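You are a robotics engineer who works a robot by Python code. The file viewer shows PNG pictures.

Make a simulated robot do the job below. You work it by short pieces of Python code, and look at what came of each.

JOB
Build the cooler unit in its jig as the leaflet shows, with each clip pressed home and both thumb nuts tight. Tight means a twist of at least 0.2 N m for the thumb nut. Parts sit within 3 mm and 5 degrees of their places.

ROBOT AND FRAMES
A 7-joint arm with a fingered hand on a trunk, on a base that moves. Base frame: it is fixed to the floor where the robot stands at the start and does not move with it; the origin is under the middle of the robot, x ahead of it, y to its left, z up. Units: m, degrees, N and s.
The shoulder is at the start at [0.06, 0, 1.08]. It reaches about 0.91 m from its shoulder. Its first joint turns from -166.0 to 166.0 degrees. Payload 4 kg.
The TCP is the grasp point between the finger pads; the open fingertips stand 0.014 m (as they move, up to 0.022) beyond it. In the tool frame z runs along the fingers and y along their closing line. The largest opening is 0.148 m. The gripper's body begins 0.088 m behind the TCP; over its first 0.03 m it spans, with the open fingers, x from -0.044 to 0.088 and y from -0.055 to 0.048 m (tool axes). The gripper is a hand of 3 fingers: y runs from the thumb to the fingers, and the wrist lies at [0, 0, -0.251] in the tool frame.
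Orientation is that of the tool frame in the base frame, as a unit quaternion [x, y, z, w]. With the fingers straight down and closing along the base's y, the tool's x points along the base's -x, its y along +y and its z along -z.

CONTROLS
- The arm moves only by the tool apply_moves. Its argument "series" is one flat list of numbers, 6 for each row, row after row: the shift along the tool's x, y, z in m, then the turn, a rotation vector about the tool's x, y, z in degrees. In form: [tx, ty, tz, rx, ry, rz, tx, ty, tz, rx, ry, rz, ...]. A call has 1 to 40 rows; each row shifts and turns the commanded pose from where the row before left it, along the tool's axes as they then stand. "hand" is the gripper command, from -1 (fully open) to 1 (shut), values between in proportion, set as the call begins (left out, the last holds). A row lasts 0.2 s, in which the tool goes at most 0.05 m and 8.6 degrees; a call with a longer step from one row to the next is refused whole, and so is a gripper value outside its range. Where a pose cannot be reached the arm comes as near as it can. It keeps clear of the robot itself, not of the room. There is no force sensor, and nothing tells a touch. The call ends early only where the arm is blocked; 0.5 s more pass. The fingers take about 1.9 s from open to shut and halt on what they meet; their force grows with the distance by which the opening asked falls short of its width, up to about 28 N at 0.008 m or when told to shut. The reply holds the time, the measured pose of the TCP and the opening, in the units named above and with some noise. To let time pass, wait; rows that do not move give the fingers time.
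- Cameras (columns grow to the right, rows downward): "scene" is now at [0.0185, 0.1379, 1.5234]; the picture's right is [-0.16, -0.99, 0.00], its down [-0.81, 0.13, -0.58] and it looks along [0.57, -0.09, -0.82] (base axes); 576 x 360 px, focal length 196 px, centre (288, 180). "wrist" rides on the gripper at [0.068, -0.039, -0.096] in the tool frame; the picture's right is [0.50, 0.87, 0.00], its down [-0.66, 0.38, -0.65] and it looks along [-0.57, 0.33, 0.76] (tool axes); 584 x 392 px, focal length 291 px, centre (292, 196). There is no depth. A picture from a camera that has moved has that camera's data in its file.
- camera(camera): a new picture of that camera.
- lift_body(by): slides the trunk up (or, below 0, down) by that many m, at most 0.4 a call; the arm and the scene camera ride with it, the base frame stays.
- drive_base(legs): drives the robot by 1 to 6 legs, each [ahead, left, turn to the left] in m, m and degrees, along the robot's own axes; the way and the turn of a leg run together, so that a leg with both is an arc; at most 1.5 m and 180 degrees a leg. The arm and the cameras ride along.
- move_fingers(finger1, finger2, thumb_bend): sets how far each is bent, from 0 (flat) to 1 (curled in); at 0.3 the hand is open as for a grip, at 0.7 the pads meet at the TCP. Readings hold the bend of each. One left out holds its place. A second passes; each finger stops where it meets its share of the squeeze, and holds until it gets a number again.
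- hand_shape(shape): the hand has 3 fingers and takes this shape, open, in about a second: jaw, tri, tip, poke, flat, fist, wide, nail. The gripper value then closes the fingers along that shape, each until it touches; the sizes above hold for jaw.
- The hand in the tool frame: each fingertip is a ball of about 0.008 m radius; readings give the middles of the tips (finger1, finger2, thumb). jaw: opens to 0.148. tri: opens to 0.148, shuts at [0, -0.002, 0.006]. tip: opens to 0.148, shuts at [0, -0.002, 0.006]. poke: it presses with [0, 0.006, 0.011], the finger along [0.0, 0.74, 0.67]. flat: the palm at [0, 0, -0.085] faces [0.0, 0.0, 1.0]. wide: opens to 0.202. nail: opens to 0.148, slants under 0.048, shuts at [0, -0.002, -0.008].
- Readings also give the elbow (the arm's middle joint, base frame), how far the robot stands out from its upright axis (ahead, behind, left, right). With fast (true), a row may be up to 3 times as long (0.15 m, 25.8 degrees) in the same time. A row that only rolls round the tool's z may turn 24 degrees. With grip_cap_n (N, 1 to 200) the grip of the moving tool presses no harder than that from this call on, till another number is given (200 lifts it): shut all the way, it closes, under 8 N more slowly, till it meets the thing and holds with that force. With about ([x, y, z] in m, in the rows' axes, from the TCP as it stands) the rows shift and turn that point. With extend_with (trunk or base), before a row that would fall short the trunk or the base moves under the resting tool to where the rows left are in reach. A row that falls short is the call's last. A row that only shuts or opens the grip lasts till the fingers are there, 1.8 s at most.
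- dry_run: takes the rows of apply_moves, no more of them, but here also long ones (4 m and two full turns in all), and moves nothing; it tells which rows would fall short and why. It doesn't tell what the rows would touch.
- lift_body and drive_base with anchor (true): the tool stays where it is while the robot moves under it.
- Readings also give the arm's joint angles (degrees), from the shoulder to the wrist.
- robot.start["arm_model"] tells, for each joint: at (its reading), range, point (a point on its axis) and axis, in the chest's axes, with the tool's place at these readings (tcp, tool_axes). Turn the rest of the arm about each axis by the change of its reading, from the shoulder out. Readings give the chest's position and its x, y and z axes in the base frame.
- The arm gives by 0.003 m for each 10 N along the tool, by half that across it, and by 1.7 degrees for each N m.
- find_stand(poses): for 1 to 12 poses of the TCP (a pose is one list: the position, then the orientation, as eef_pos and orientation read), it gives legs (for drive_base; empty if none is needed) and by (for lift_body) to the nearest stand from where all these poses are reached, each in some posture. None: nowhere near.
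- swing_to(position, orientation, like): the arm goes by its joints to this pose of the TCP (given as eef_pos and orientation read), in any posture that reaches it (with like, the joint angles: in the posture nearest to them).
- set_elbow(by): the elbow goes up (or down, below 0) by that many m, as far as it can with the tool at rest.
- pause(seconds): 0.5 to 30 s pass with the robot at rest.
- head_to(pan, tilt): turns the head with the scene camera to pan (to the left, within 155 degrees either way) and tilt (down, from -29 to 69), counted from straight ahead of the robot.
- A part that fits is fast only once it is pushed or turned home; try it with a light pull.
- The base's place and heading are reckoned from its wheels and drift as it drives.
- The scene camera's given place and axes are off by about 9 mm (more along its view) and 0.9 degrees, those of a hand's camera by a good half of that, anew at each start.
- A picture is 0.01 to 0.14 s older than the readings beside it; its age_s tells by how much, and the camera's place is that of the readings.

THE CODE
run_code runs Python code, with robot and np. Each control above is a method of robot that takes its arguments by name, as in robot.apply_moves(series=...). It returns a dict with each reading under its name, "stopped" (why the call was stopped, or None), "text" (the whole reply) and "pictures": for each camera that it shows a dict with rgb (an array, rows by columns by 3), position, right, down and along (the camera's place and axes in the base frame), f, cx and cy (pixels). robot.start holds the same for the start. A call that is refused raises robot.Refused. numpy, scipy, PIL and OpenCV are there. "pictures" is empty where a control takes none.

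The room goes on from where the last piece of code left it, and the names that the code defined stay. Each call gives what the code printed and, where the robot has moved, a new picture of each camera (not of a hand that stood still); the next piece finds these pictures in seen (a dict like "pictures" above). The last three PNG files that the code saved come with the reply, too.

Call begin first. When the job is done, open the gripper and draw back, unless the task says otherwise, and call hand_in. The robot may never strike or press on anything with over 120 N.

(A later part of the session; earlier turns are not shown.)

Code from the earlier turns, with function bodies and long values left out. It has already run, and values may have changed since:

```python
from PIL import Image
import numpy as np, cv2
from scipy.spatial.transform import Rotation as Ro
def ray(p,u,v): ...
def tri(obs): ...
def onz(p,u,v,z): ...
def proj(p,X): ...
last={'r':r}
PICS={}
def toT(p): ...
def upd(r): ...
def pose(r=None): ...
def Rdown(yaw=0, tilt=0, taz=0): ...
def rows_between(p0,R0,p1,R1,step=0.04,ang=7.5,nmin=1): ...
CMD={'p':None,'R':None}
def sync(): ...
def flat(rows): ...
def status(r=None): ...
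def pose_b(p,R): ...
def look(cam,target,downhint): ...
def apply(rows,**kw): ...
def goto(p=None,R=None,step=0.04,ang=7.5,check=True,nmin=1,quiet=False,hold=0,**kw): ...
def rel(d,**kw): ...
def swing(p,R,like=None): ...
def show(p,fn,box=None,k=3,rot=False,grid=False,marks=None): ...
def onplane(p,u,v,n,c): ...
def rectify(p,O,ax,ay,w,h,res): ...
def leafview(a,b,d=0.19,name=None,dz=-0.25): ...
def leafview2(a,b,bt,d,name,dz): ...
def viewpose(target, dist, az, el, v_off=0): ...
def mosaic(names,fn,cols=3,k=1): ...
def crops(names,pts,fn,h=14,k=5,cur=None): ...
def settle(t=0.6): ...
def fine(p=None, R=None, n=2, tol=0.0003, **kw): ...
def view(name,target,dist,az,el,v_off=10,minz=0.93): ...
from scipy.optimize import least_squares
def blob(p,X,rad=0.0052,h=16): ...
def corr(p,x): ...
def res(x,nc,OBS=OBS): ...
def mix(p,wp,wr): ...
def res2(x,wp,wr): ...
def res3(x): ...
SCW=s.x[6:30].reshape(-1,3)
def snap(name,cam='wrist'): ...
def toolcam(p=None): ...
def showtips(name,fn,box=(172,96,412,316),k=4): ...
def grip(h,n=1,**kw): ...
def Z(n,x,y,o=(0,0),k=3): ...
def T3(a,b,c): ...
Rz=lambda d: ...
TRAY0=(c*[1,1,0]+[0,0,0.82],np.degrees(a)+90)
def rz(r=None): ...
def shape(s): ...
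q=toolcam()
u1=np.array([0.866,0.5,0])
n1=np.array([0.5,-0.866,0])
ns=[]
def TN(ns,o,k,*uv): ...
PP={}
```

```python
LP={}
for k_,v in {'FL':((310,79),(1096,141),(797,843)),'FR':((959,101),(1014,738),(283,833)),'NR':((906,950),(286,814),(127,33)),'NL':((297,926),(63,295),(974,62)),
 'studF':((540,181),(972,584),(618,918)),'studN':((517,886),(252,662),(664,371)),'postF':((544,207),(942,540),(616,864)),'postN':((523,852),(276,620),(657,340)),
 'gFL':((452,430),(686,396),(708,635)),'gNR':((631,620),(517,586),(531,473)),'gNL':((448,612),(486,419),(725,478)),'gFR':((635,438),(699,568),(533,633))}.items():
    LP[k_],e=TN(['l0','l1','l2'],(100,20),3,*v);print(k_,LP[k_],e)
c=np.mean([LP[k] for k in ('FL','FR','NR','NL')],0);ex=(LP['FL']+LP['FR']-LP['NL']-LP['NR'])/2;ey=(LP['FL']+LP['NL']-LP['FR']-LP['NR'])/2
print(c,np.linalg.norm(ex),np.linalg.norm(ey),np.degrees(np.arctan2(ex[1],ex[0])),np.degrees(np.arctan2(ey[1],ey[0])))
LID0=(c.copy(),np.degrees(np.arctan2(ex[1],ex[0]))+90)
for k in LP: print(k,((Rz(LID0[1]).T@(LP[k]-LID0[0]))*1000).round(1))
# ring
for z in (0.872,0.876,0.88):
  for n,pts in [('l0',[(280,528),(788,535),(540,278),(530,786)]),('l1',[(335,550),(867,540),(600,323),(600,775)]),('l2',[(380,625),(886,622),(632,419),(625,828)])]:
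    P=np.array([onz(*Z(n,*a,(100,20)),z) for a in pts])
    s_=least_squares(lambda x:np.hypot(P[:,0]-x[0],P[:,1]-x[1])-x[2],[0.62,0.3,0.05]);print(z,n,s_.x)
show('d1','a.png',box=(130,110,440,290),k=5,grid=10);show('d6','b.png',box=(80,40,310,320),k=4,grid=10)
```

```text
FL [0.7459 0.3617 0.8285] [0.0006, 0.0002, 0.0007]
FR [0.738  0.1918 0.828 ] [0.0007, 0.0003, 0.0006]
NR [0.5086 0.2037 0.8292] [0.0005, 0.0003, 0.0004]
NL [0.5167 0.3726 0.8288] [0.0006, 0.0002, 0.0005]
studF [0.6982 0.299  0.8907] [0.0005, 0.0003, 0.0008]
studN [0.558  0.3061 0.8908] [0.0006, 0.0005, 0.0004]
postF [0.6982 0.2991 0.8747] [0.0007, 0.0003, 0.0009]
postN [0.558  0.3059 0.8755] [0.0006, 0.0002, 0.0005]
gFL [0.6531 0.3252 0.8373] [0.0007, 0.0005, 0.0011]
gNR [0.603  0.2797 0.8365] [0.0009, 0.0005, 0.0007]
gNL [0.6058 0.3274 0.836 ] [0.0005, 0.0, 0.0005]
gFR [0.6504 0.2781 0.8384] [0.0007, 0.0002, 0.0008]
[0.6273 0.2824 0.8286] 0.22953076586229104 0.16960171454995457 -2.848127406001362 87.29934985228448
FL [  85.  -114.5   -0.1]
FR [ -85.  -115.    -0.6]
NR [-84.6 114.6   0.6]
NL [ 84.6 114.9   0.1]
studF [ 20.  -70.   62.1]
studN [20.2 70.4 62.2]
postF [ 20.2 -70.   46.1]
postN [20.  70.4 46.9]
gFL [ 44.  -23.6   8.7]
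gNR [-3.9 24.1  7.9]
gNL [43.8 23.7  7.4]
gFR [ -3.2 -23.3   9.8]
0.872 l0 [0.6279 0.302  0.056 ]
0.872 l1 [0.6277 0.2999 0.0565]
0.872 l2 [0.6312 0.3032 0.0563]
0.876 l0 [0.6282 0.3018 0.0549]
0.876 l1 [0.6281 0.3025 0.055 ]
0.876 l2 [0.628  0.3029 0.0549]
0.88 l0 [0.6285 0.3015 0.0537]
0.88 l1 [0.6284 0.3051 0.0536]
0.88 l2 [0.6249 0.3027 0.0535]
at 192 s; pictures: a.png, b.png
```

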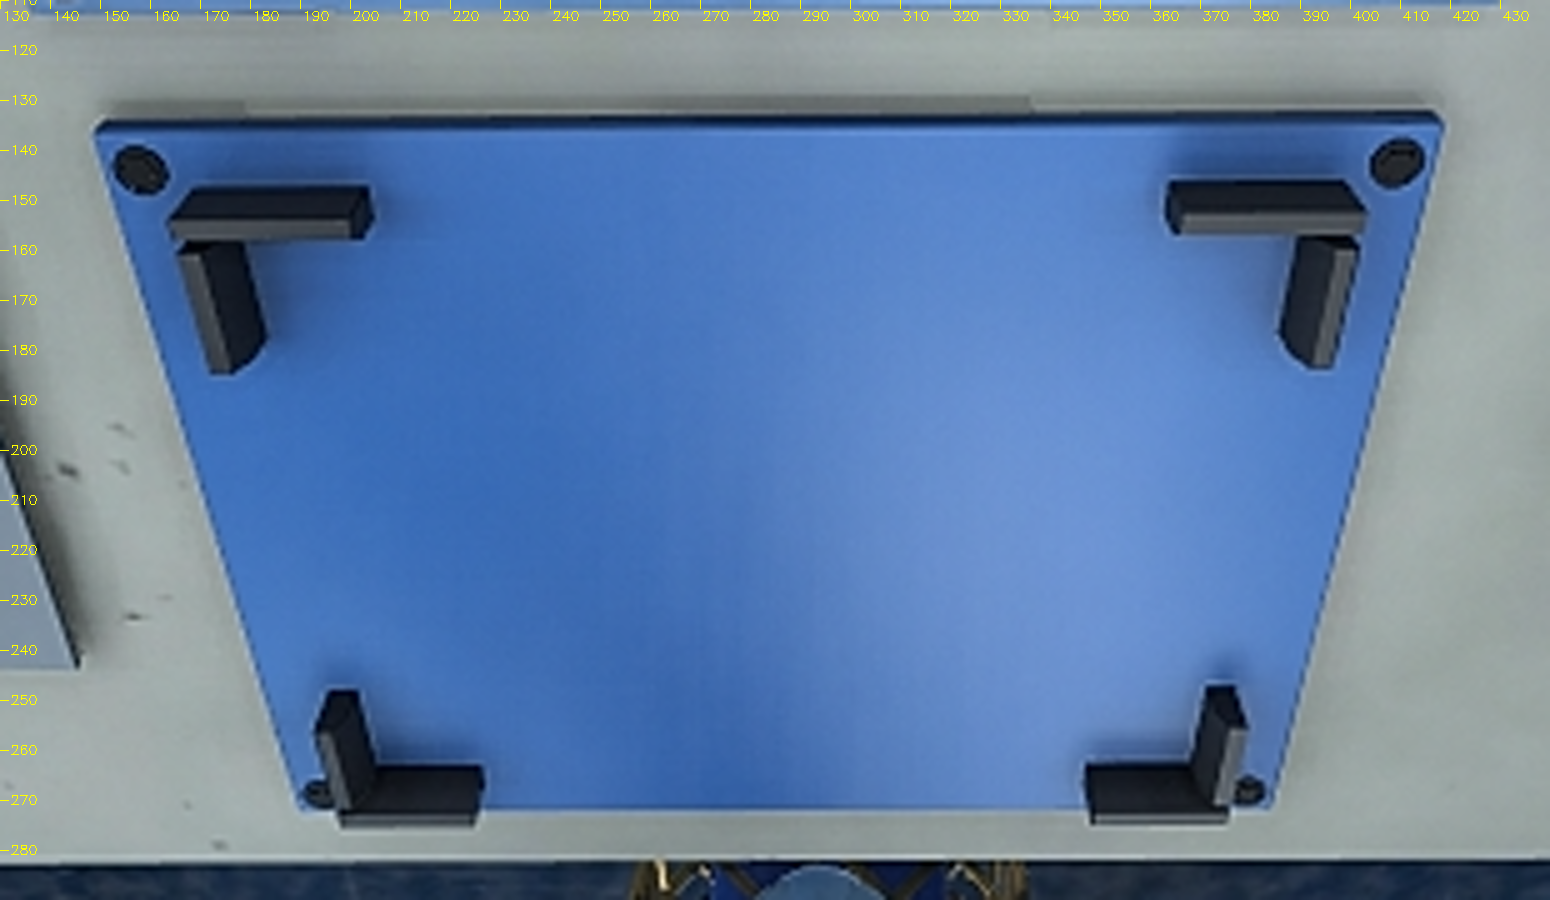

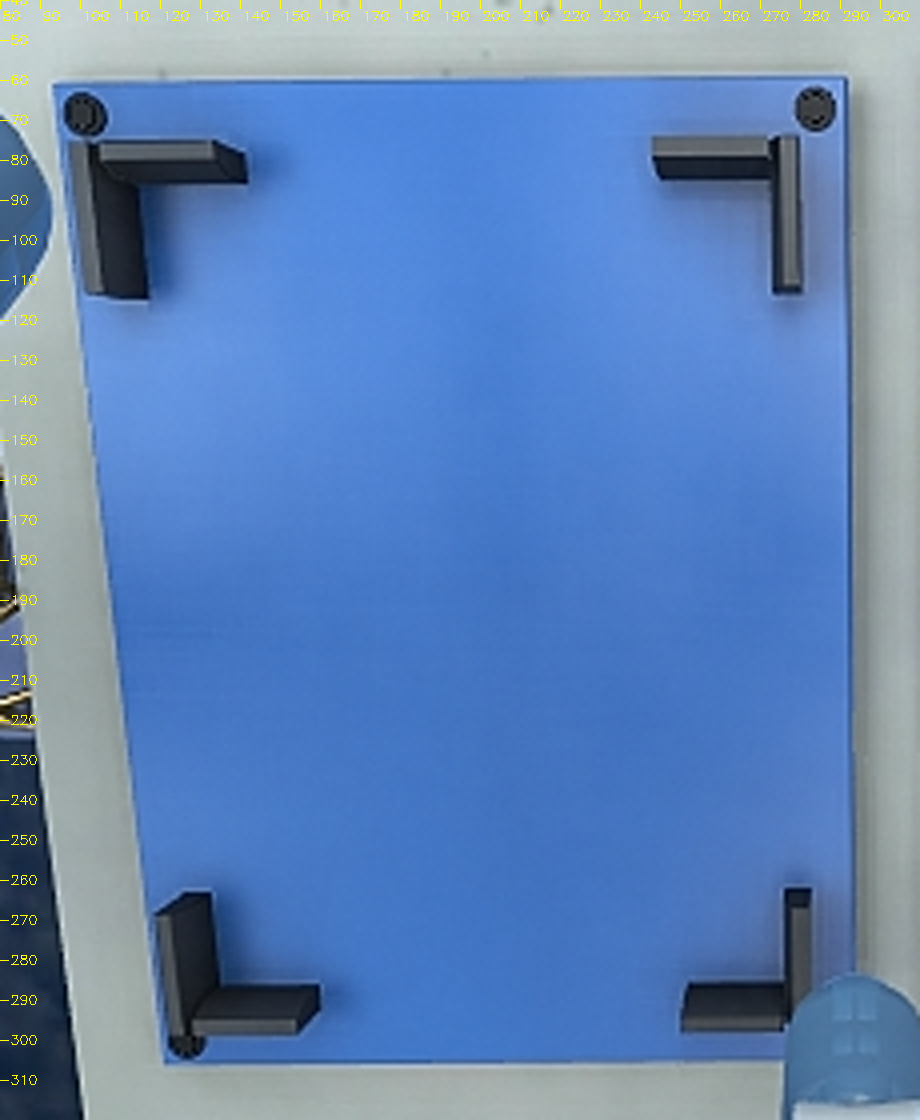

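```python
JC=(SCW[1]+SCW[2])/2;JC[2]=0.828
JY=np.degrees(np.arctan2(*(SCW[0]-SCW[1])[[1,0]]))-90;print(JC,JY,np.degrees(np.arctan2(*(SCW[0]-SCW[2])[[1,0]])),np.degrees(np.arctan2(*(SCW[4]-SCW[5])[[1,0]]))-90)
JY=-0.43
def toJ(X): return (Rz(JY).T@(np.asarray(X)-JC)*1000).round(1)
def J(x,y,z): return JC+Rz(JY)@np.array([x,y,z])/1000
for a in [(249,184),(149,299),(659,179),(773,294),(211,892),(320,984),(686,983),(785,887)]:
    print(toJ(onz(*Z('d6',*a,(80,40),4),0.828)))
print(toJ(tri([Z('d6',212,141,(80,40),4),Z('d1',316,729,(130,110),5)])[0]))
print(toJ(tri([Z('d6',785,293,(80,40),4),Z('d1',350,238,(130,110),5)])[0]))
```

```text
[0.5547 0.0116 0.828 ] -0.4397742196248089 -0.40411900402892953 -0.4401038751630466
[-56.5 116.    0. ]
[-86.9  86.2   0. ]
[ 54.5 116.3   0. ]
[84.8 85.9  0. ]
[-86.9 -85.8   0. ]
[ -56.7 -115.5    0. ]
[  54.4 -116.1    0. ]
[ 85.  -85.7  -0. ]
[-60.  125.3  10. ]
[89.6 85.7 15.7]
at 192 s; pictures: none, as the robot has not moved
```

```python
TC=toolcam();TCR=np.stack([TC['right'],TC['down'],TC['along']],1)
def tool_of(p):
    if isinstance(p,str): p=PICS[p]
    R=np.stack([p['right'],p['down'],p['along']],1)@TCR.T
    return p['position']-R@TC['position'],R
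def blend(g=0.6):
    q,Q=tool_of(snap('tmp'))
    CMD['p']=CMD['p']+g*(q-CMD['p']);CMD['R']=Ro.from_rotvec(g*Ro.from_matrix(Q@CMD['R'].T).as_rotvec()).as_matrix()@CMD['R']
def fine(p=None,R=None,n=2,**kw):
    p=CMD['p'].copy() if p is None else np.array(p,float); R=CMD['R'].copy() if R is None else R
    goto(p,R,quiet=True,**kw);settle()
    for i in range(n):
        blend([0.7,0.45,0.35][i]);goto(p,R,quiet=True,check=False);settle(0.5)
    status()
def tipsT(r=None):
    r=r or last['r'];p,R=pose(r);return p+np.array(r['fingertips'])@R.T
def TR0(x,y,z): return TRAY0[0]+Rz(TRAY0[1])@np.array([x,y,z])/1000
goto([0.58,0.25,1.0],Rdown(-30),quiet=True)
goto([0.64,-0.25,0.98],Rdown(TRAY0[1]-90),quiet=True,hand=-0.5)
fine(TR0(24,0,75),Rdown(TRAY0[1]-90));print(rz())
p=snap('tp0')
M=[TR0(sx*85,sy*115,50.5) for sx in(-1,1) for sy in(-1,1)]+[TR0(-56,-86,25)]
show(p,'a.png',k=2,marks=M)
print([((Rz(TRAY0[1]).T@(t-TRAY0[0]))*1000).round(1) for t in tipsT()])
```

```text
t 199 p [ 0.6771 -0.2774  0.8951] z-axis [-0.001  0.004 -1.   ] yaw -6.2 grip 0.1511 bend [0.29, 0.29, 0.3] | err mm [0.3 0.1 0.1] deg [0.2 0.1 0. ]
r [84.5 83.2 85. ] z [4.8 5.9 5. ]
[array([66.6, 72.8, 70.6]), array([ 66.4, -71.9,  69.3]), array([-60.9,  -0.5,  69.7])]
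at 199 s; pictures: scene, wrist, a.png
```

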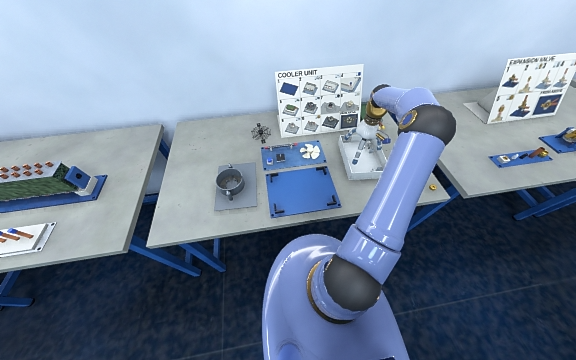

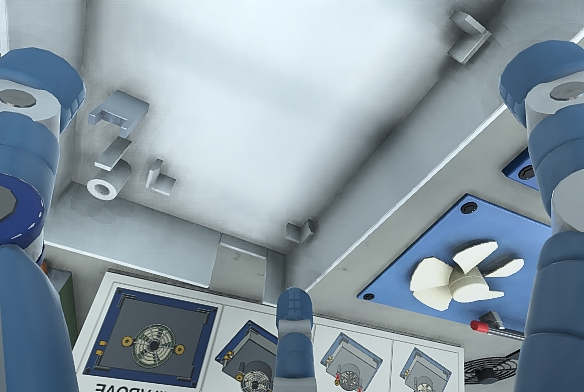

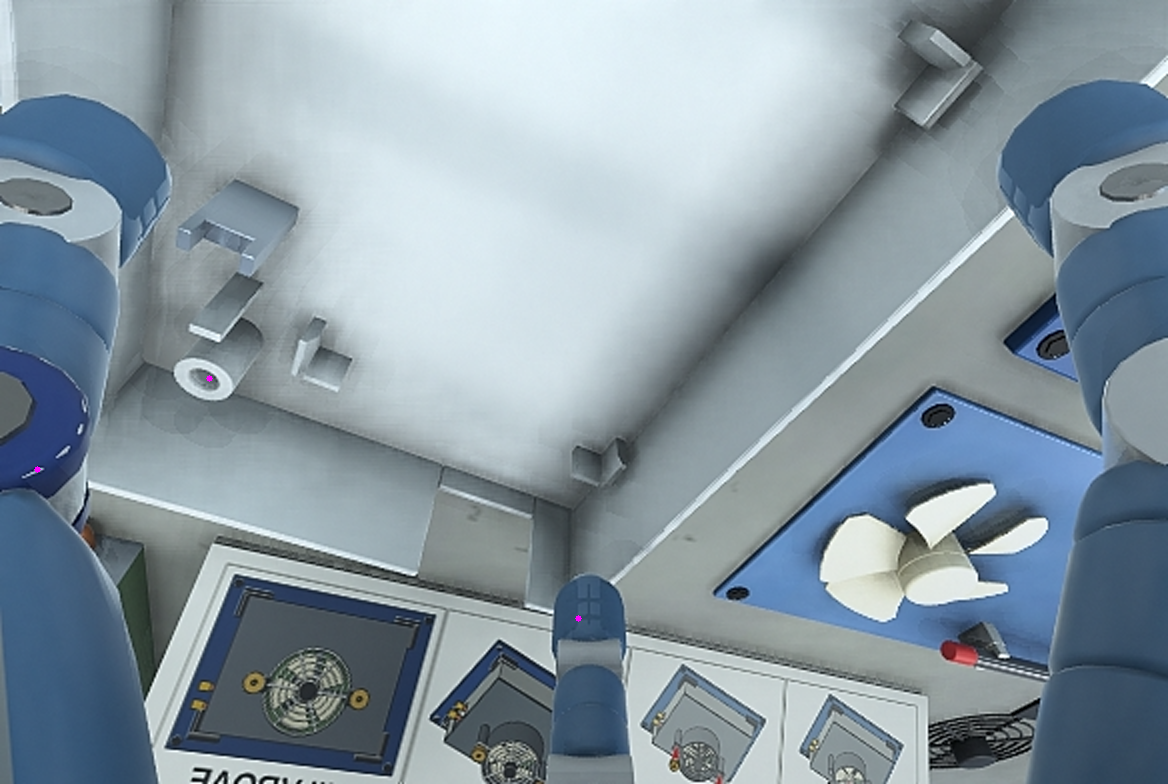

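```python
goto(TR0(24,0,40),step=0.01);grip(-0.62);settle(0.5);print(rz())
goto(TR0(24,0,31),step=0.01)
for h in (-0.72,-0.80,-0.88,-1.0):
    grip(h,grip_cap_n=20);settle(0.6);print(h,rz(),last['r']['grip_width']);status()
    print([((Rz(TRAY0[1]).T@(t-TRAY0[0]))*1000).round(1) for t in tipsT()])
p=snap('tp1');show(p,'a.png',k=2,marks=M)
```

```text
t 200 p [ 0.6768 -0.2774  0.8602] z-axis [-0.001  0.004 -1.   ] yaw -6.4 grip 0.1511 bend [0.29, 0.29, 0.3] | err mm [-0.1  0.1  0.2] deg [ 0.2  0.1 -0.1]
r [90.3 89.2 89.5] z [2.3 1.9 1.2]
t 202 p [ 0.6776 -0.2766  0.8524] z-axis [-0.001  0.004 -1.   ] yaw -6.4 grip 0.1622 bend [0.24, 0.24, 0.21] | err mm [0.8 0.9 1.4] deg [ 0.2  0.1 -0.1]
-0.72 r [94.4 94.8 94.7] z [-2.1 -2.2 -2. ] 0.1724
t 204 p [ 0.6777 -0.2766  0.8521] z-axis [-0.001  0.004 -1.   ] yaw -6.4 grip 0.1724 bend [0.19, 0.19, 0.13] | err mm [0.9 0.8 1.1] deg [ 0.2  0.1 -0.1]
[array([72.5, 80.7, 34.5]), array([ 73.3, -82.4,  34.4]), array([-69.8,  -0.6,  33.7])]
-0.8 r [98.4 98.5 98.9] z [-4.7 -4.9 -5.3] 0.1813
t 205 p [ 0.6777 -0.2768  0.852 ] z-axis [-0.001  0.004 -1.   ] yaw -6.2 grip 0.1813 bend [0.16, 0.16, 0.1] | err mm [0.9 0.6 1. ] deg [0.2 0.1 0. ]
[array([73.3, 84.8, 37. ]), array([ 74.1, -86. ,  37. ]), array([-74.2,  -0.8,  36.9])]
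-0.88 r [102.6 101.4  99. ] z [-8. -7. -5.] 0.1896
t 207 p [ 0.6777 -0.2759  0.8512] z-axis [-0.001  0.006 -1.   ] yaw -6.2 grip 0.1896 bend [0.12, 0.13, 0.08] | err mm [0.9 1.6 0.2] deg [0.4 0.  0. ]
[array([75.6, 88.9, 39.6]), array([ 74.7, -89.5,  38.4]), array([-73.4,  -0.9,  35.6])]
-1.0 r [108.4 107.3  98.2] z [-8.9 -8.6 -8.5] 0.1993
t 209 p [ 0.6777 -0.2758  0.8509] z-axis [-0.001  0.006 -1.   ] yaw -6.2 grip 0.1993 bend [0.06, 0.06, 0.03] | err mm [ 0.9  1.7 -0.1] deg [0.4 0.  0. ]
[array([75.7, 95.4, 40.3]), array([ 75.3, -95.9,  39.7]), array([-72.5,  -0.1,  38.8])]
at 209 s; pictures: scene, wrist, a.png
```

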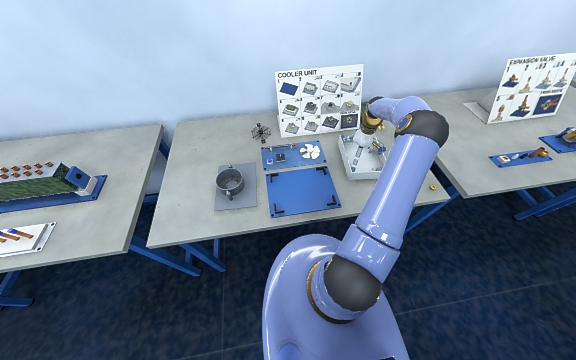

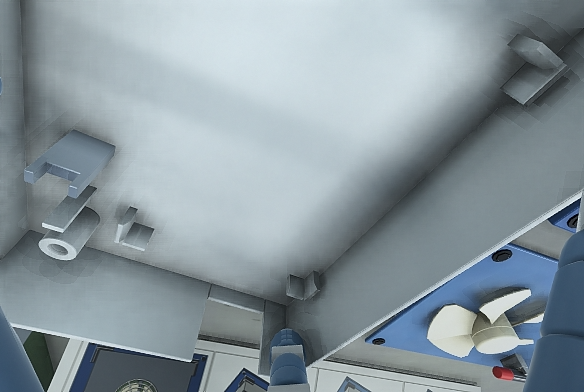

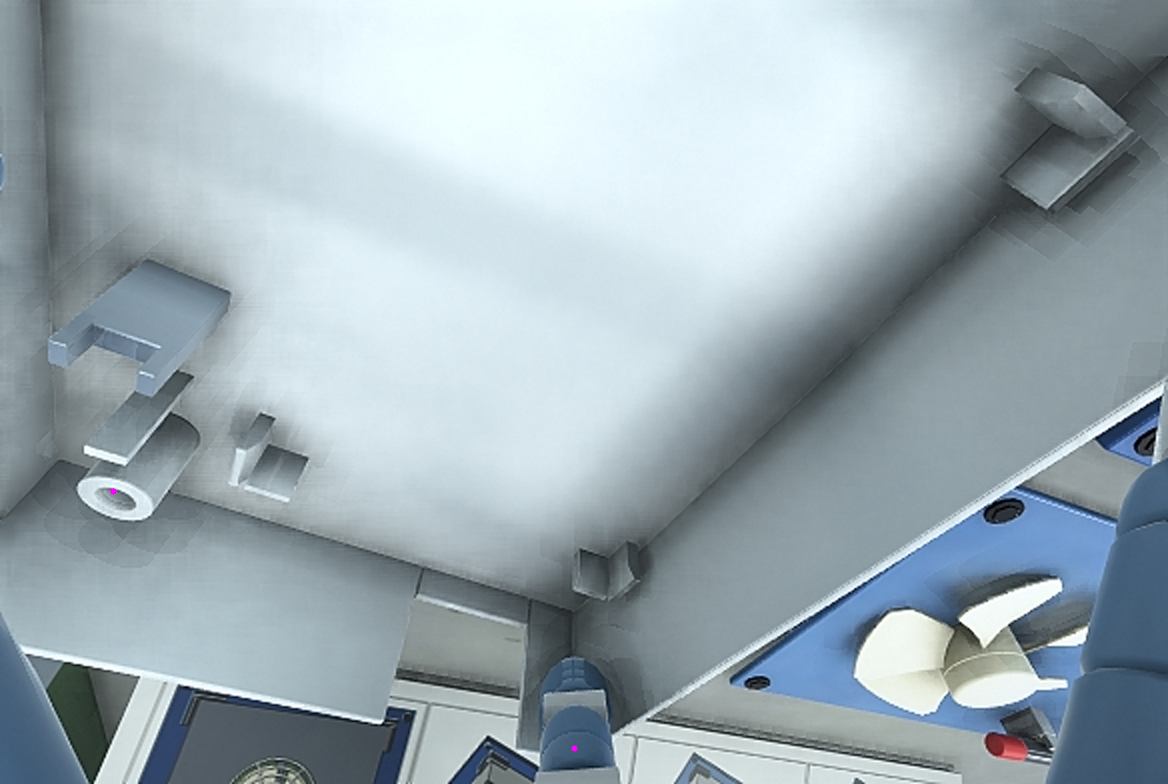

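```python
rel([0,0,0.015],step=0.005);settle();print(rz())
p=snap('tp2')
def blendimg(a,b,fn,k=2):
    A=PICS[a]['rgb'].astype(float).mean(2);B=PICS[b]['rgb'].astype(float).mean(2)
    Image.fromarray(cv2.resize(np.dstack([A,B,B]).astype(np.uint8),None,fx=k,fy=k,interpolation=cv2.INTER_CUBIC)).save(fn)
blendimg('tp1','tp2','a.png')
```

```text
t 210 p [ 0.6784 -0.278   0.8659] z-axis [ 0.     0.002 -1.   ] yaw -6.2 grip 0.1993 bend [0.06, 0.05, 0.02] | err mm [ 1.6 -0.5 -0.1] deg [ 0.1 -0.   0. ]
r [107.8 107.4  96.8] z [-8.9 -9.9 -7.6]
at 210 s; pictures: scene, wrist, a.png
```

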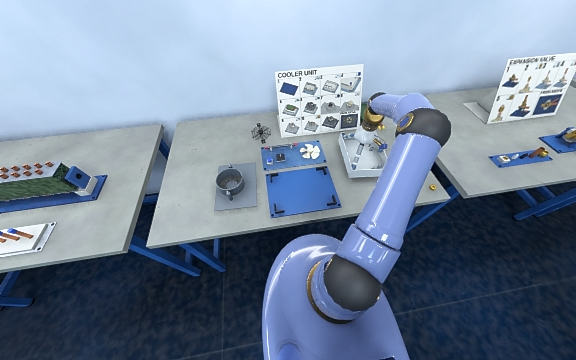

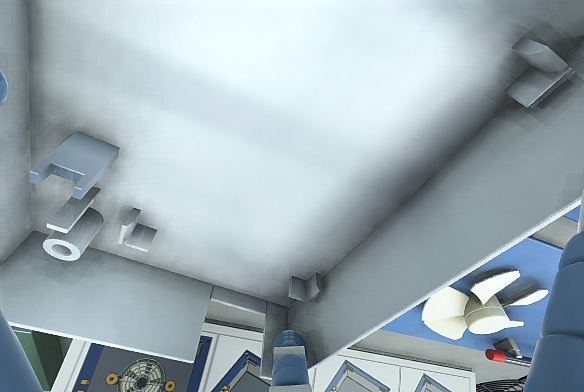

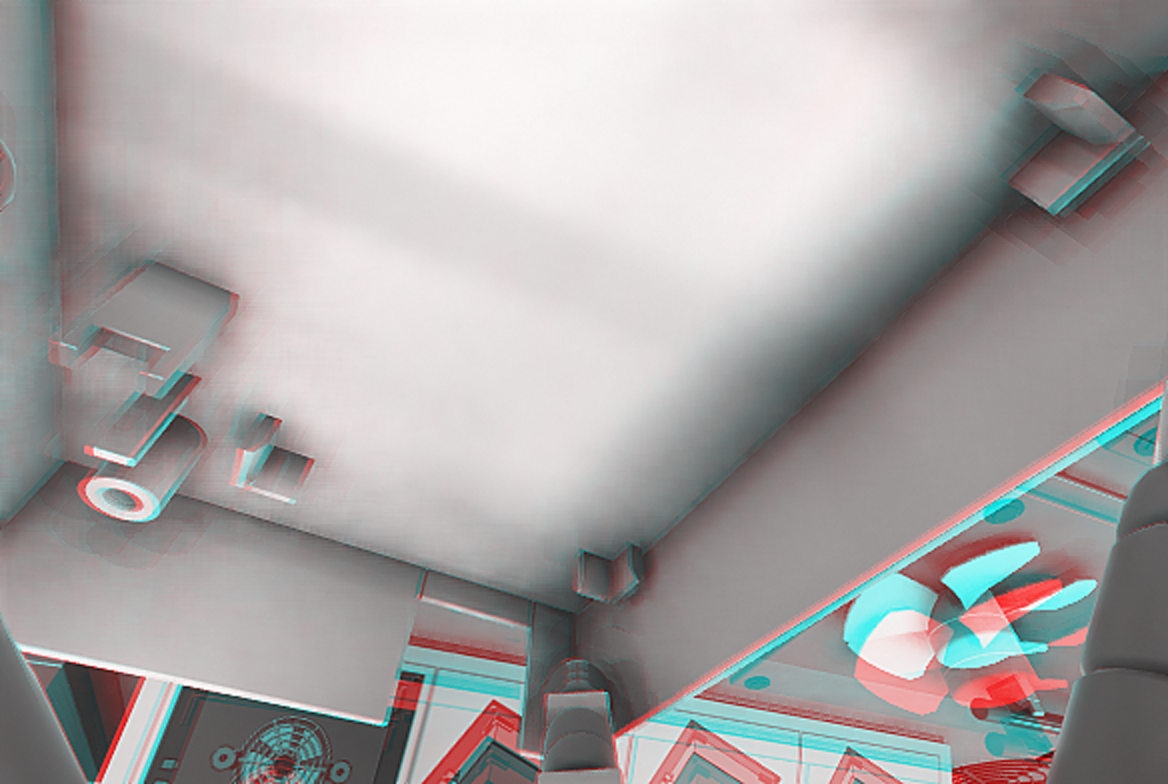

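```python
rel([0,0,0.045],step=0.01)
goto(J(24,0,31+45),Rdown(JY-90),step=0.02,ang=4)
fine(J(24,0,31+30),Rdown(JY-90),step=0.01);print(rz())
p=snap('tp3');show(p,'a.png',k=3,grid=20)
```

```text
t 212 p [ 0.6784 -0.2766  0.911 ] z-axis [-0.002  0.002 -1.   ] yaw -6.4 grip 0.1993 bend [0.05, 0.05, 0.03] | err mm [1.6 0.8 0. ] deg [ 0.1  0.1 -0.1]
t 217 p [0.5799 0.0123 0.9057] z-axis [ 0.006 -0.001 -1.   ] yaw -90.7 grip 0.1993 bend [0.05, 0.05, 0.03] | err mm [1.2 0.9 1.7] deg [-0.  -0.3 -0.3]
t 221 p [0.5786 0.0108 0.8885] z-axis [-0.003  0.    -1.   ] yaw -90.5 grip 0.1993 bend [0.05, 0.05, 0.03] | err mm [-0.1 -0.6 -0.5] deg [ 0.   0.2 -0. ]
r [108.1 109.1  96.5] z [-9.1 -9.8 -8.1]
at 221 s; pictures: scene, wrist, a.png
```

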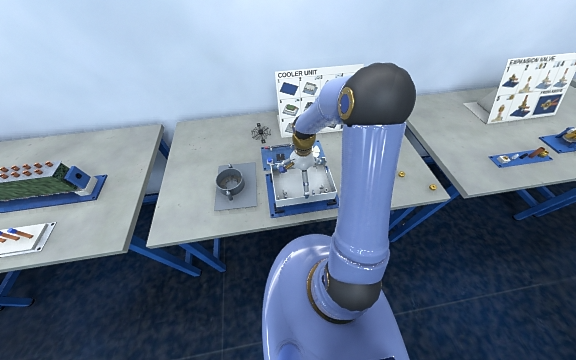

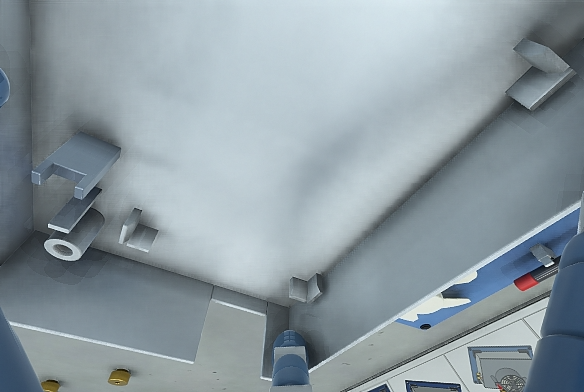

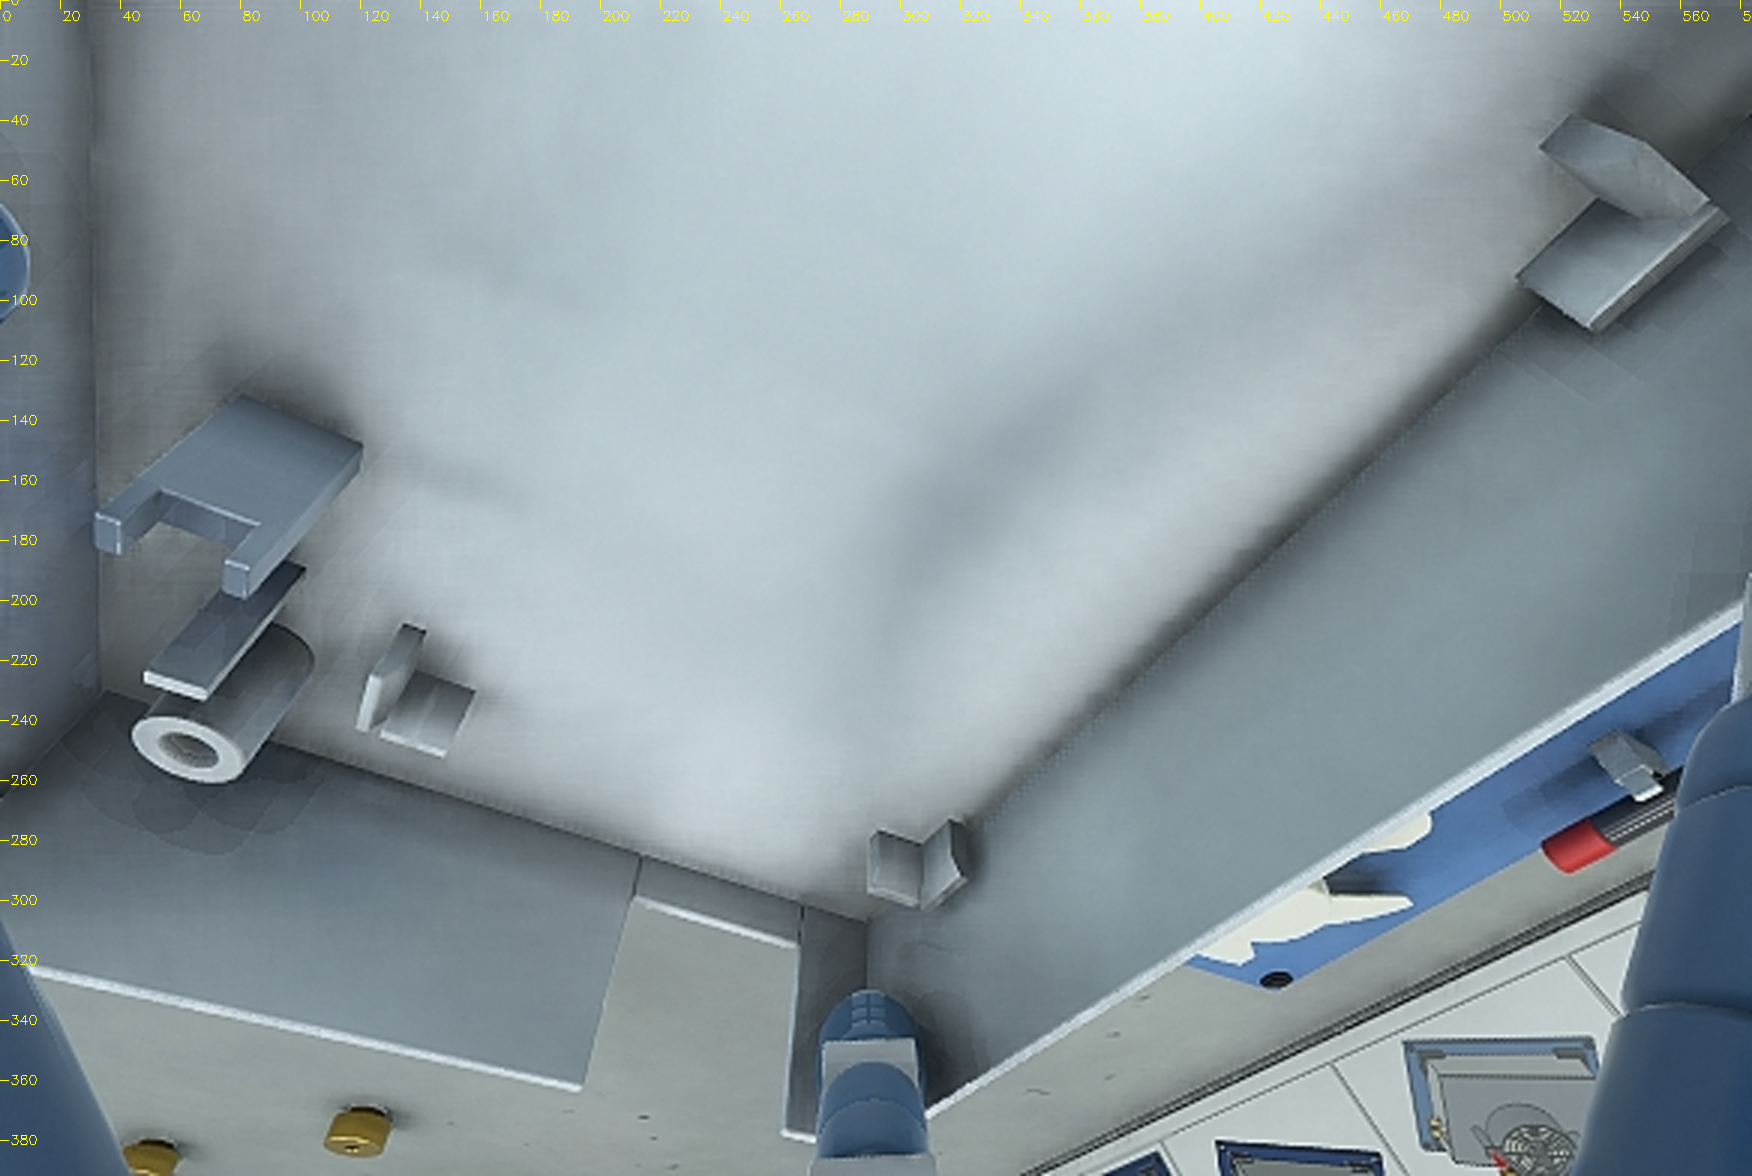

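```python
def fitpose(p,cons,O,R,o=(0,0),k=3,prior=None,verbose=True):
    # cons: (pixel, point mm) or (pixel, point mm, direction); returns origin and rotation of the model frame
    if isinstance(p,str): p=PICS[p]
    def f(x):
        Rx=R@Ro.from_rotvec(x[3:]).as_matrix();Ox=O+x[:3];out=[]
        for c in cons:
            uv=np.array(o)+np.array(c[0])/k;X=Ox+Rx@np.array(c[1])/1000
            if len(c)==2: out+=list(proj(p,X)-uv)
            else:
                d=Rx@np.array(c[2],float);n=np.cross(X-p['position'],d);n/=np.linalg.norm(n)
                _,rr=ray(p,*uv);out.append(n@rr/(rr@p['along'])*p['f']/np.hypot(n@p['right'],n@p['down']))
        if prior is not None: out+=list(x/np.array(prior)*0.4)
        return np.array(out)
    s=least_squares(f,np.zeros(6),x_scale=0.001)
    if verbose:
        sd=np.sqrt(np.diag(np.linalg.inv(s.jac.T@s.jac)))*0.4
        print('res',s.fun.round(1),'sd',(sd[:3]*1000).round(2),np.degrees(sd[3:]).round(2))
    return O+s.x[:3],R@Ro.from_rotvec(s.x[3:]).as_matrix()
def repJ(O,R): print('in jig frame',toJ(O),'rot',np.degrees(Ro.from_matrix(Rz(JY).T@R).as_rotvec()).round(2))
X_,Y_,Z_=(1,0,0),(0,1,0),(0,0,1)
for w,fl in [(2.5,3),(3,3),(2,2),(2.5,2.5)]:
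    a,b=85-w,115-w
    cons=[((188,749),(-56,-86,25)),((103,690),(-a,-b,fl)),((868,922),(a,-b,fl)),((93,100),(-a,0,fl),Y_),((97,400),(-a,0,fl),Y_),((1200,608),(a,0,fl),Y_),((1530,315),(a,0,fl),Y_),
      ((640,857),(0,-b,fl),X_),((350,768),(0,-b,fl),X_),((40,971),(0,-b-w/2,50),X_),((575,1086),(0,-b-w/2,50),X_),((935,1113),(a+w/2,0,50),Y_),((1735,614),(a+w/2,0,50),Y_)]
    O,R=fitpose('tp3',cons,J(0,0,30),Rz(JY));print(w,fl);repJ(O,R)
print(toJ(tool_of('tp3')[0]),toJ(CMD['p']))
print(toJ(onz(*Z('tp3',1276,980),0.8244)),toJ(SCW[6]))
```

```text
res [ 1.1  0.6 -1.   0.5  0.9  1.9  1.1  0.7 -4.3 -1.9  0.  -0.   1.3  0.7  1.9  2.6] sd [0.14 0.3  0.08] [0.07 0.11 0.08]
2.5 3
in jig frame [ 3.7 -0.4 31.2] rot [-0.08 -1.31 -0.12]
res [ 0.4  0.7 -0.6  0.3  0.8  1.5  0.9  0.4 -3.8 -1.3  0.3  0.2  0.9  0.4  1.7  2.1] sd [0.14 0.29 0.08] [0.07 0.11 0.08]
3 3
in jig frame [ 3.5 -0.  31.6] rot [-0.05 -1.29 -0.1 ]
res [ 0.8  1.1 -0.7 -0.1  0.6  1.5  0.9  0.5 -3.7 -1.2  0.4  0.5  0.8  0.   1.7  2. ] sd [0.14 0.3  0.08] [0.07 0.11 0.08]
2 2
in jig frame [ 3.6 -1.1 31.2] rot [-0.06 -1.39 -0.11]
res [ 0.6  0.9 -0.7  0.1  0.7  1.5  0.9  0.4 -3.8 -1.2  0.3  0.4  0.9  0.2  1.7  2.1] sd [0.14 0.3  0.08] [0.07 0.11 0.08]
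2.5 2.5
in jig frame [ 3.6 -0.6 31.4] rot [-0.05 -1.34 -0.11]
[24.4 -0.6 60.4] [24. -0. 61.]
[ 268.7 -139.5   -3.6] [ 270.8 -141.    -3.6]
at 221 s; pictures: none, as the robot has not moved
```

```python
def boxsegs(x0,x1,y0,y1,z0,z1):
    S=[]
    for z in (z0,z1): S+=[((x0,y0,z),(x1,y0,z)),((x1,y0,z),(x1,y1,z)),((x1,y1,z),(x0,y1,z)),((x0,y1,z),(x0,y0,z))]
    if z0!=z1: S+=[((x,y,z0),(x,y,z1)) for x in (x0,x1) for y in (y0,y1)]
    return S
def circ(x,y,z,r,n=24):
    a=np.linspace(0,2*np.pi,n+1);P=[(x+r*np.cos(t),y+r*np.sin(t),z) for t in a];return list(zip(P[:-1],P[1:]))
def overlay(p,models,fn=None,box=None,k=3,gain=None,dots=False):
    if isinstance(p,str): p=PICS[p]
    im=p['rgb'];h,w=im.shape[:2];x0,y0,x1,y1=[int(v) for v in (box or (0,0,w,h))]
    x0=max(x0,0);y0=max(y0,0);x1=min(x1,w);y1=min(y1,h)
    c=cv2.resize(np.ascontiguousarray(im[y0:y1,x0:x1]),None,fx=k,fy=k,interpolation=cv2.INTER_CUBIC)
    if gain: c=np.clip((c.astype(float)-gain[0])*gain[1],0,255).astype(np.uint8)
    cols=[(255,0,255),(0,255,0),(255,255,0),(255,80,0)]
    for (S,O,R),col in zip(models,cols):
        for a,b in S:
            n=max(2,int(np.linalg.norm(np.subtract(a,b))/2)+1)
            P=O+np.linspace(a,b,n)@R.T/1000;P=P[(P-p['position'])@p['along']>0.02]
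            if len(P)<2: continue
            uv=((proj(p,P)-[x0,y0])*k-0.5)
            if dots:
                for u in uv: cv2.circle(c,(int(round(u[0])),int(round(u[1]))),1,col,-1)
            else: cv2.polylines(c,[np.round(uv*16).astype(np.int32)],False,col,1,cv2.LINE_AA,4)
    if fn: Image.fromarray(c).save(fn)
    return c
TRAYM=boxsegs(-82,82,-112,112,3,50)+boxsegs(-85,85,-115,115,50,50)+circ(-56,-86,25,8)+circ(-56,-86,25,3.5)+boxsegs(-64.5,-47.5,-38,-32,3,33)
overlay('tp3',[(TRAYM,O,R)],'a.png',gain=(50,1.6),dots=True)
overlay('tp0',[(TRAYM,TRAY0[0],Rz(TRAY0[1]))],'b.png',gain=(50,1.3),dots=True)
```

```text
at 221 s; pictures: a.png, b.png
```

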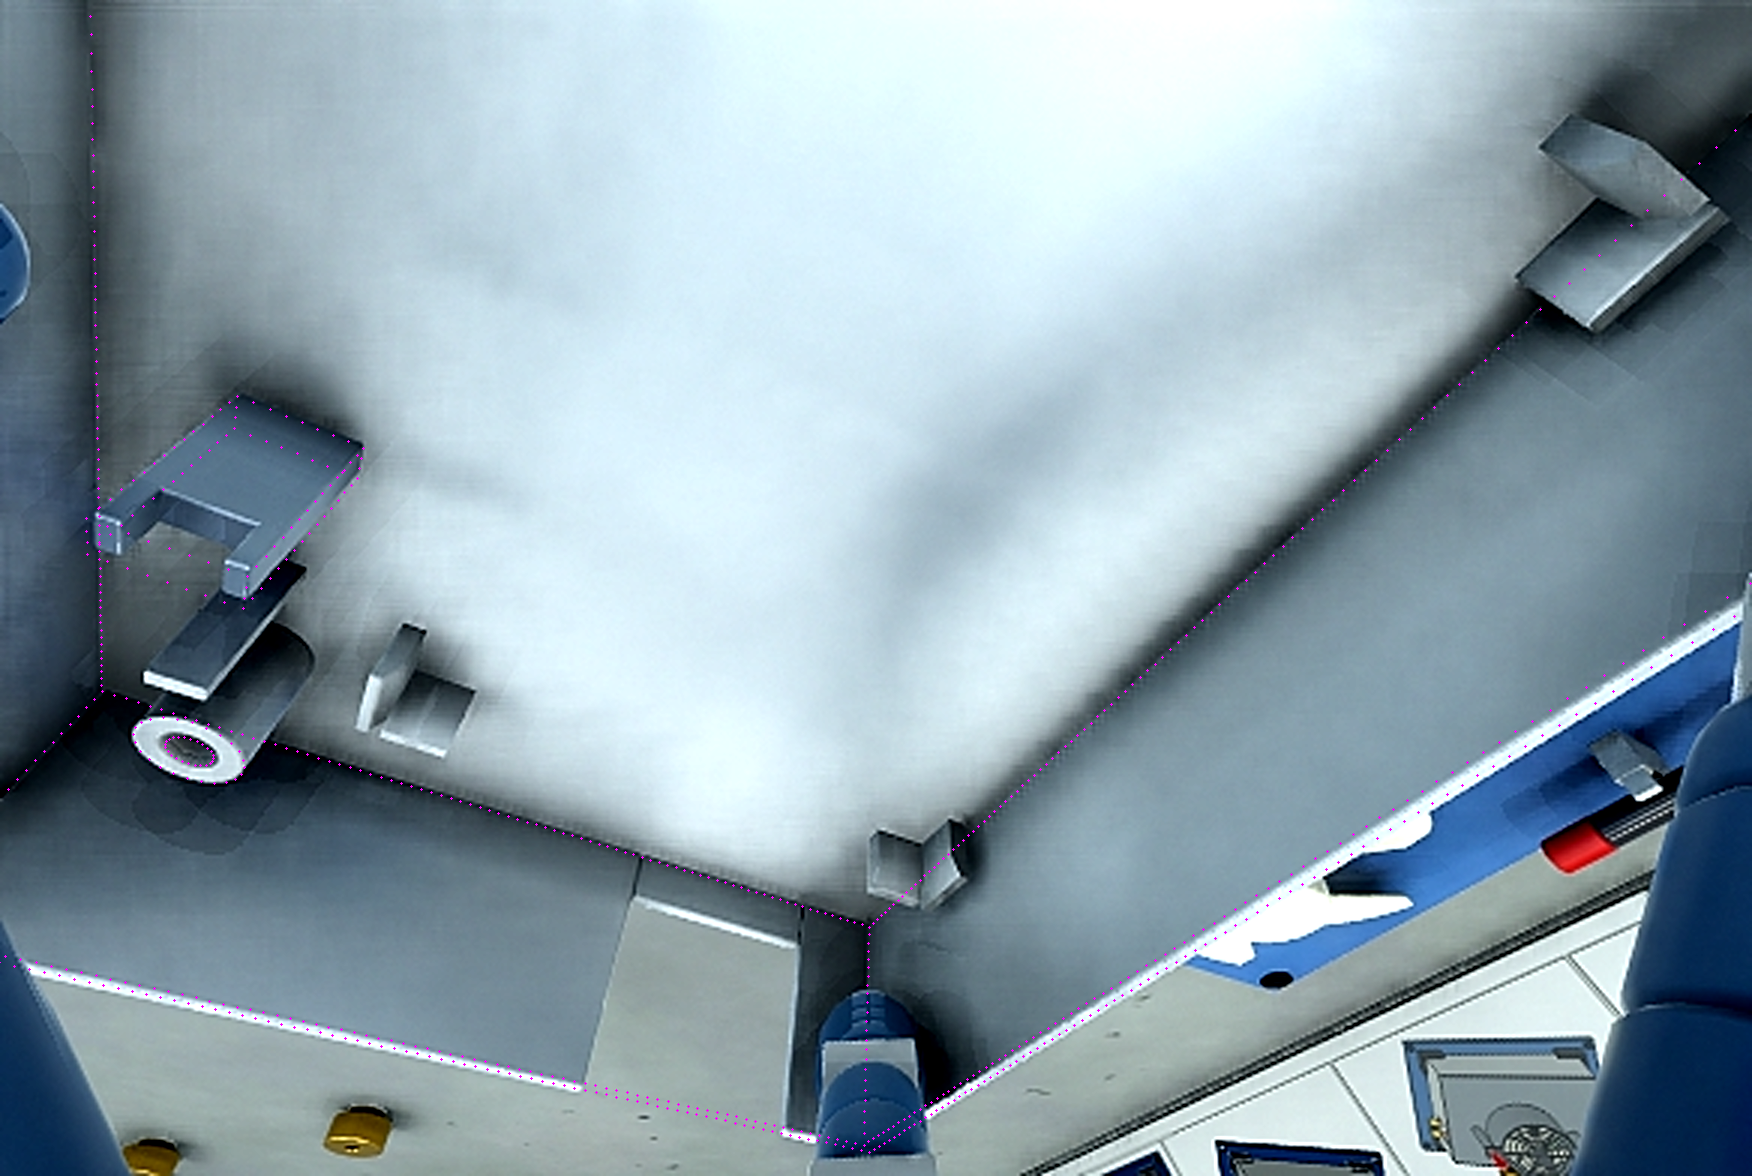

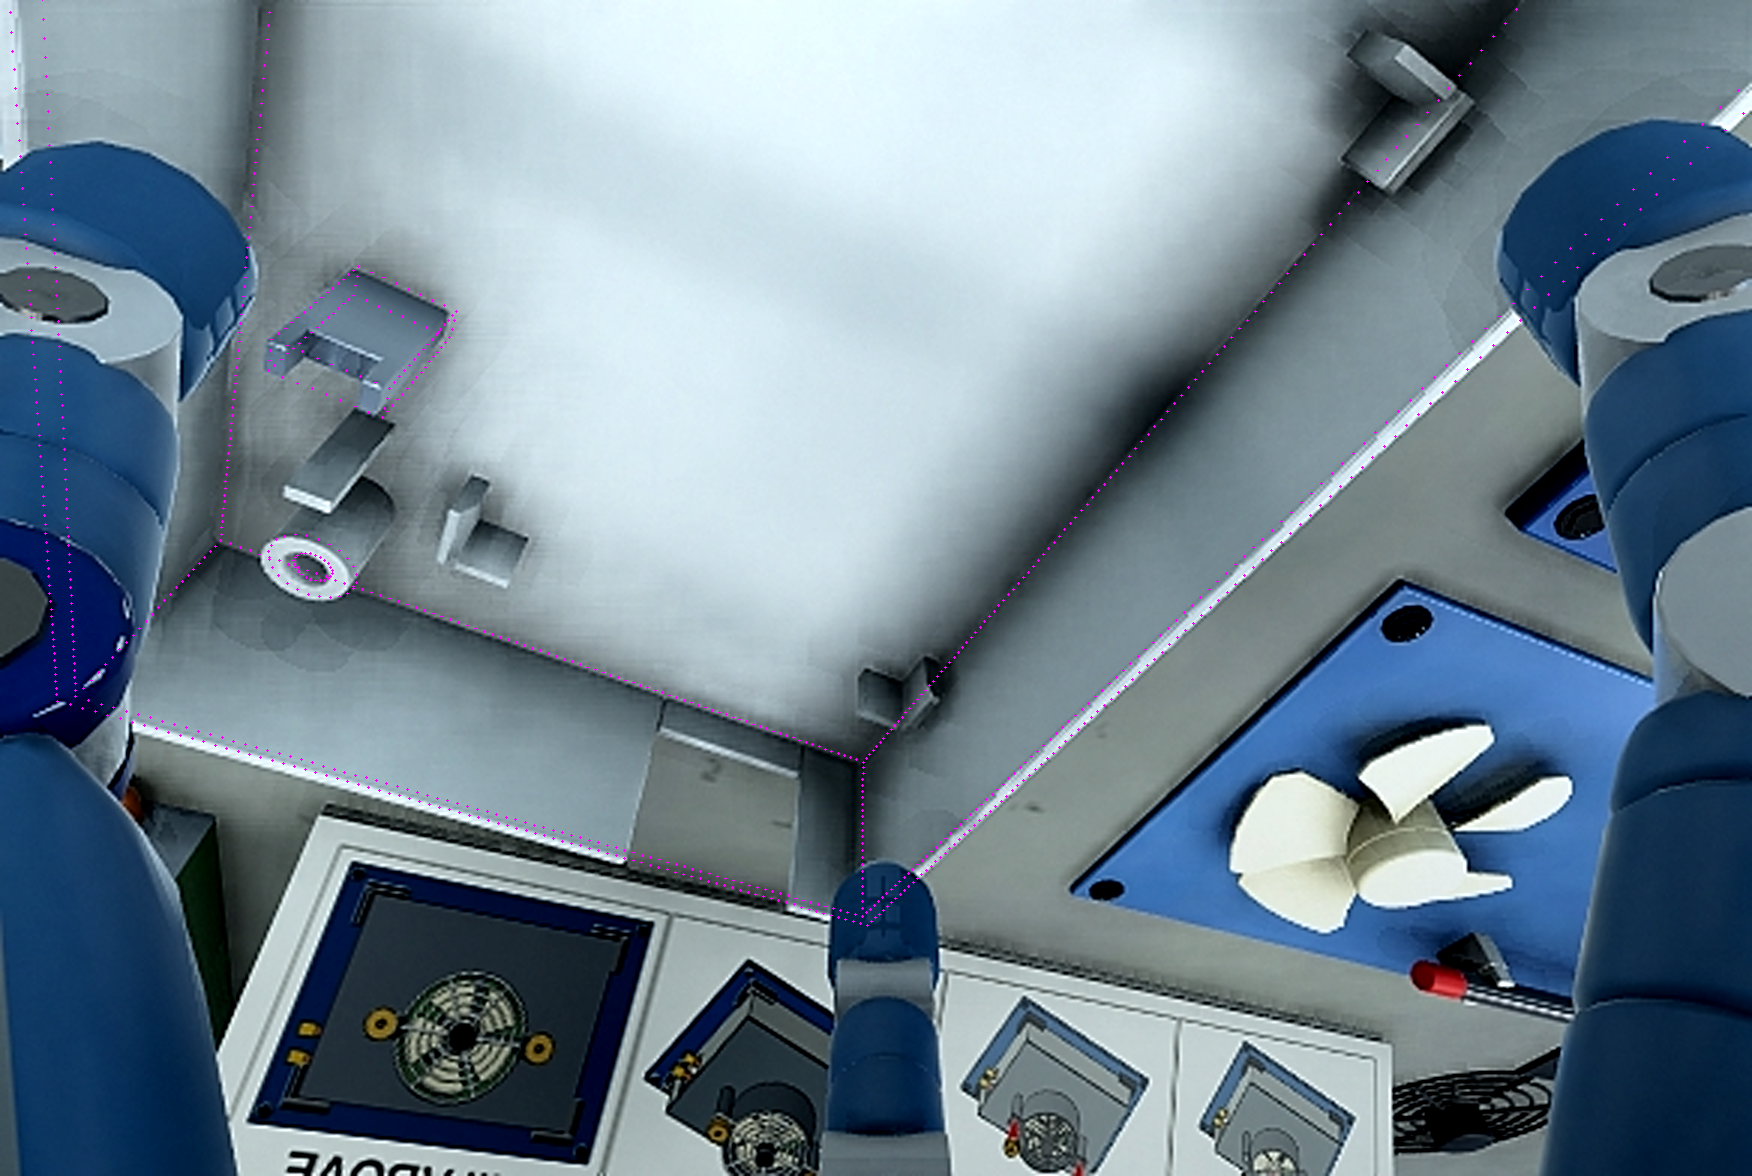

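```python
w,fl=2.5,3;a,b=85-w,115-w
cons=[((188,749),(-56,-86,25)),((103,690),(-a,-b,fl)),((868,922),(a,-b,fl)),((93,100),(-a,0,fl),Y_),((97,400),(-a,0,fl),Y_),((1200,620),(a,0,fl),Y_),((1540,312),(a,0,fl),Y_),
      ((640,857),(0,-b,fl),X_),((350,768),(0,-b,fl),X_),((40,971),(0,-b-w/2,51),X_),((575,1086),(0,-b-w/2,51),X_),((935,1113),(a+w/2,0,51),Y_),((1735,614),(a+w/2,0,51),Y_)]
O,R=fitpose('tp3',cons,J(0,0,30),Rz(JY));repJ(O,R)
def inhand(pic,O,R):
    t,Q=tool_of(pic);return Q.T@(O-t),Q.T@R
def toolfor(H,O,R):
    Q=R@H[1].T;return O-Q@H[0],Q
H=inhand('tp3',O,R)
fine(*toolfor(H,J(-0.3,0,20),Rz(JY)),step=0.005)
upd(robot.head_to(pan=-5,tilt=60));settle()
s_=snap('s','scene');show(s_,'a.png',box=(240,110,380,230),k=8)
```

```text
res [ 1.3 -0.  -0.7 -0.1  0.3  1.4  0.4  0.2 -0.8  0.   0.4  0.5 -0.  -0.6  1.2  0.3] sd [0.14 0.3  0.08] [0.07 0.11 0.08]
in jig frame [ 3.7 -0.8 30.8] rot [-0.01 -1.32 -0.21]
t 225 p [0.5743 0.012  0.8765] z-axis [-0.023 -0.002 -1.   ] yaw -90.1 grip 0.1993 bend [0.05, 0.05, 0.03] | err mm [-1.4  0.3 -0.7] deg [-0.3 -0.2  0.3]
at 227 s; pictures: scene, wrist, a.png
```

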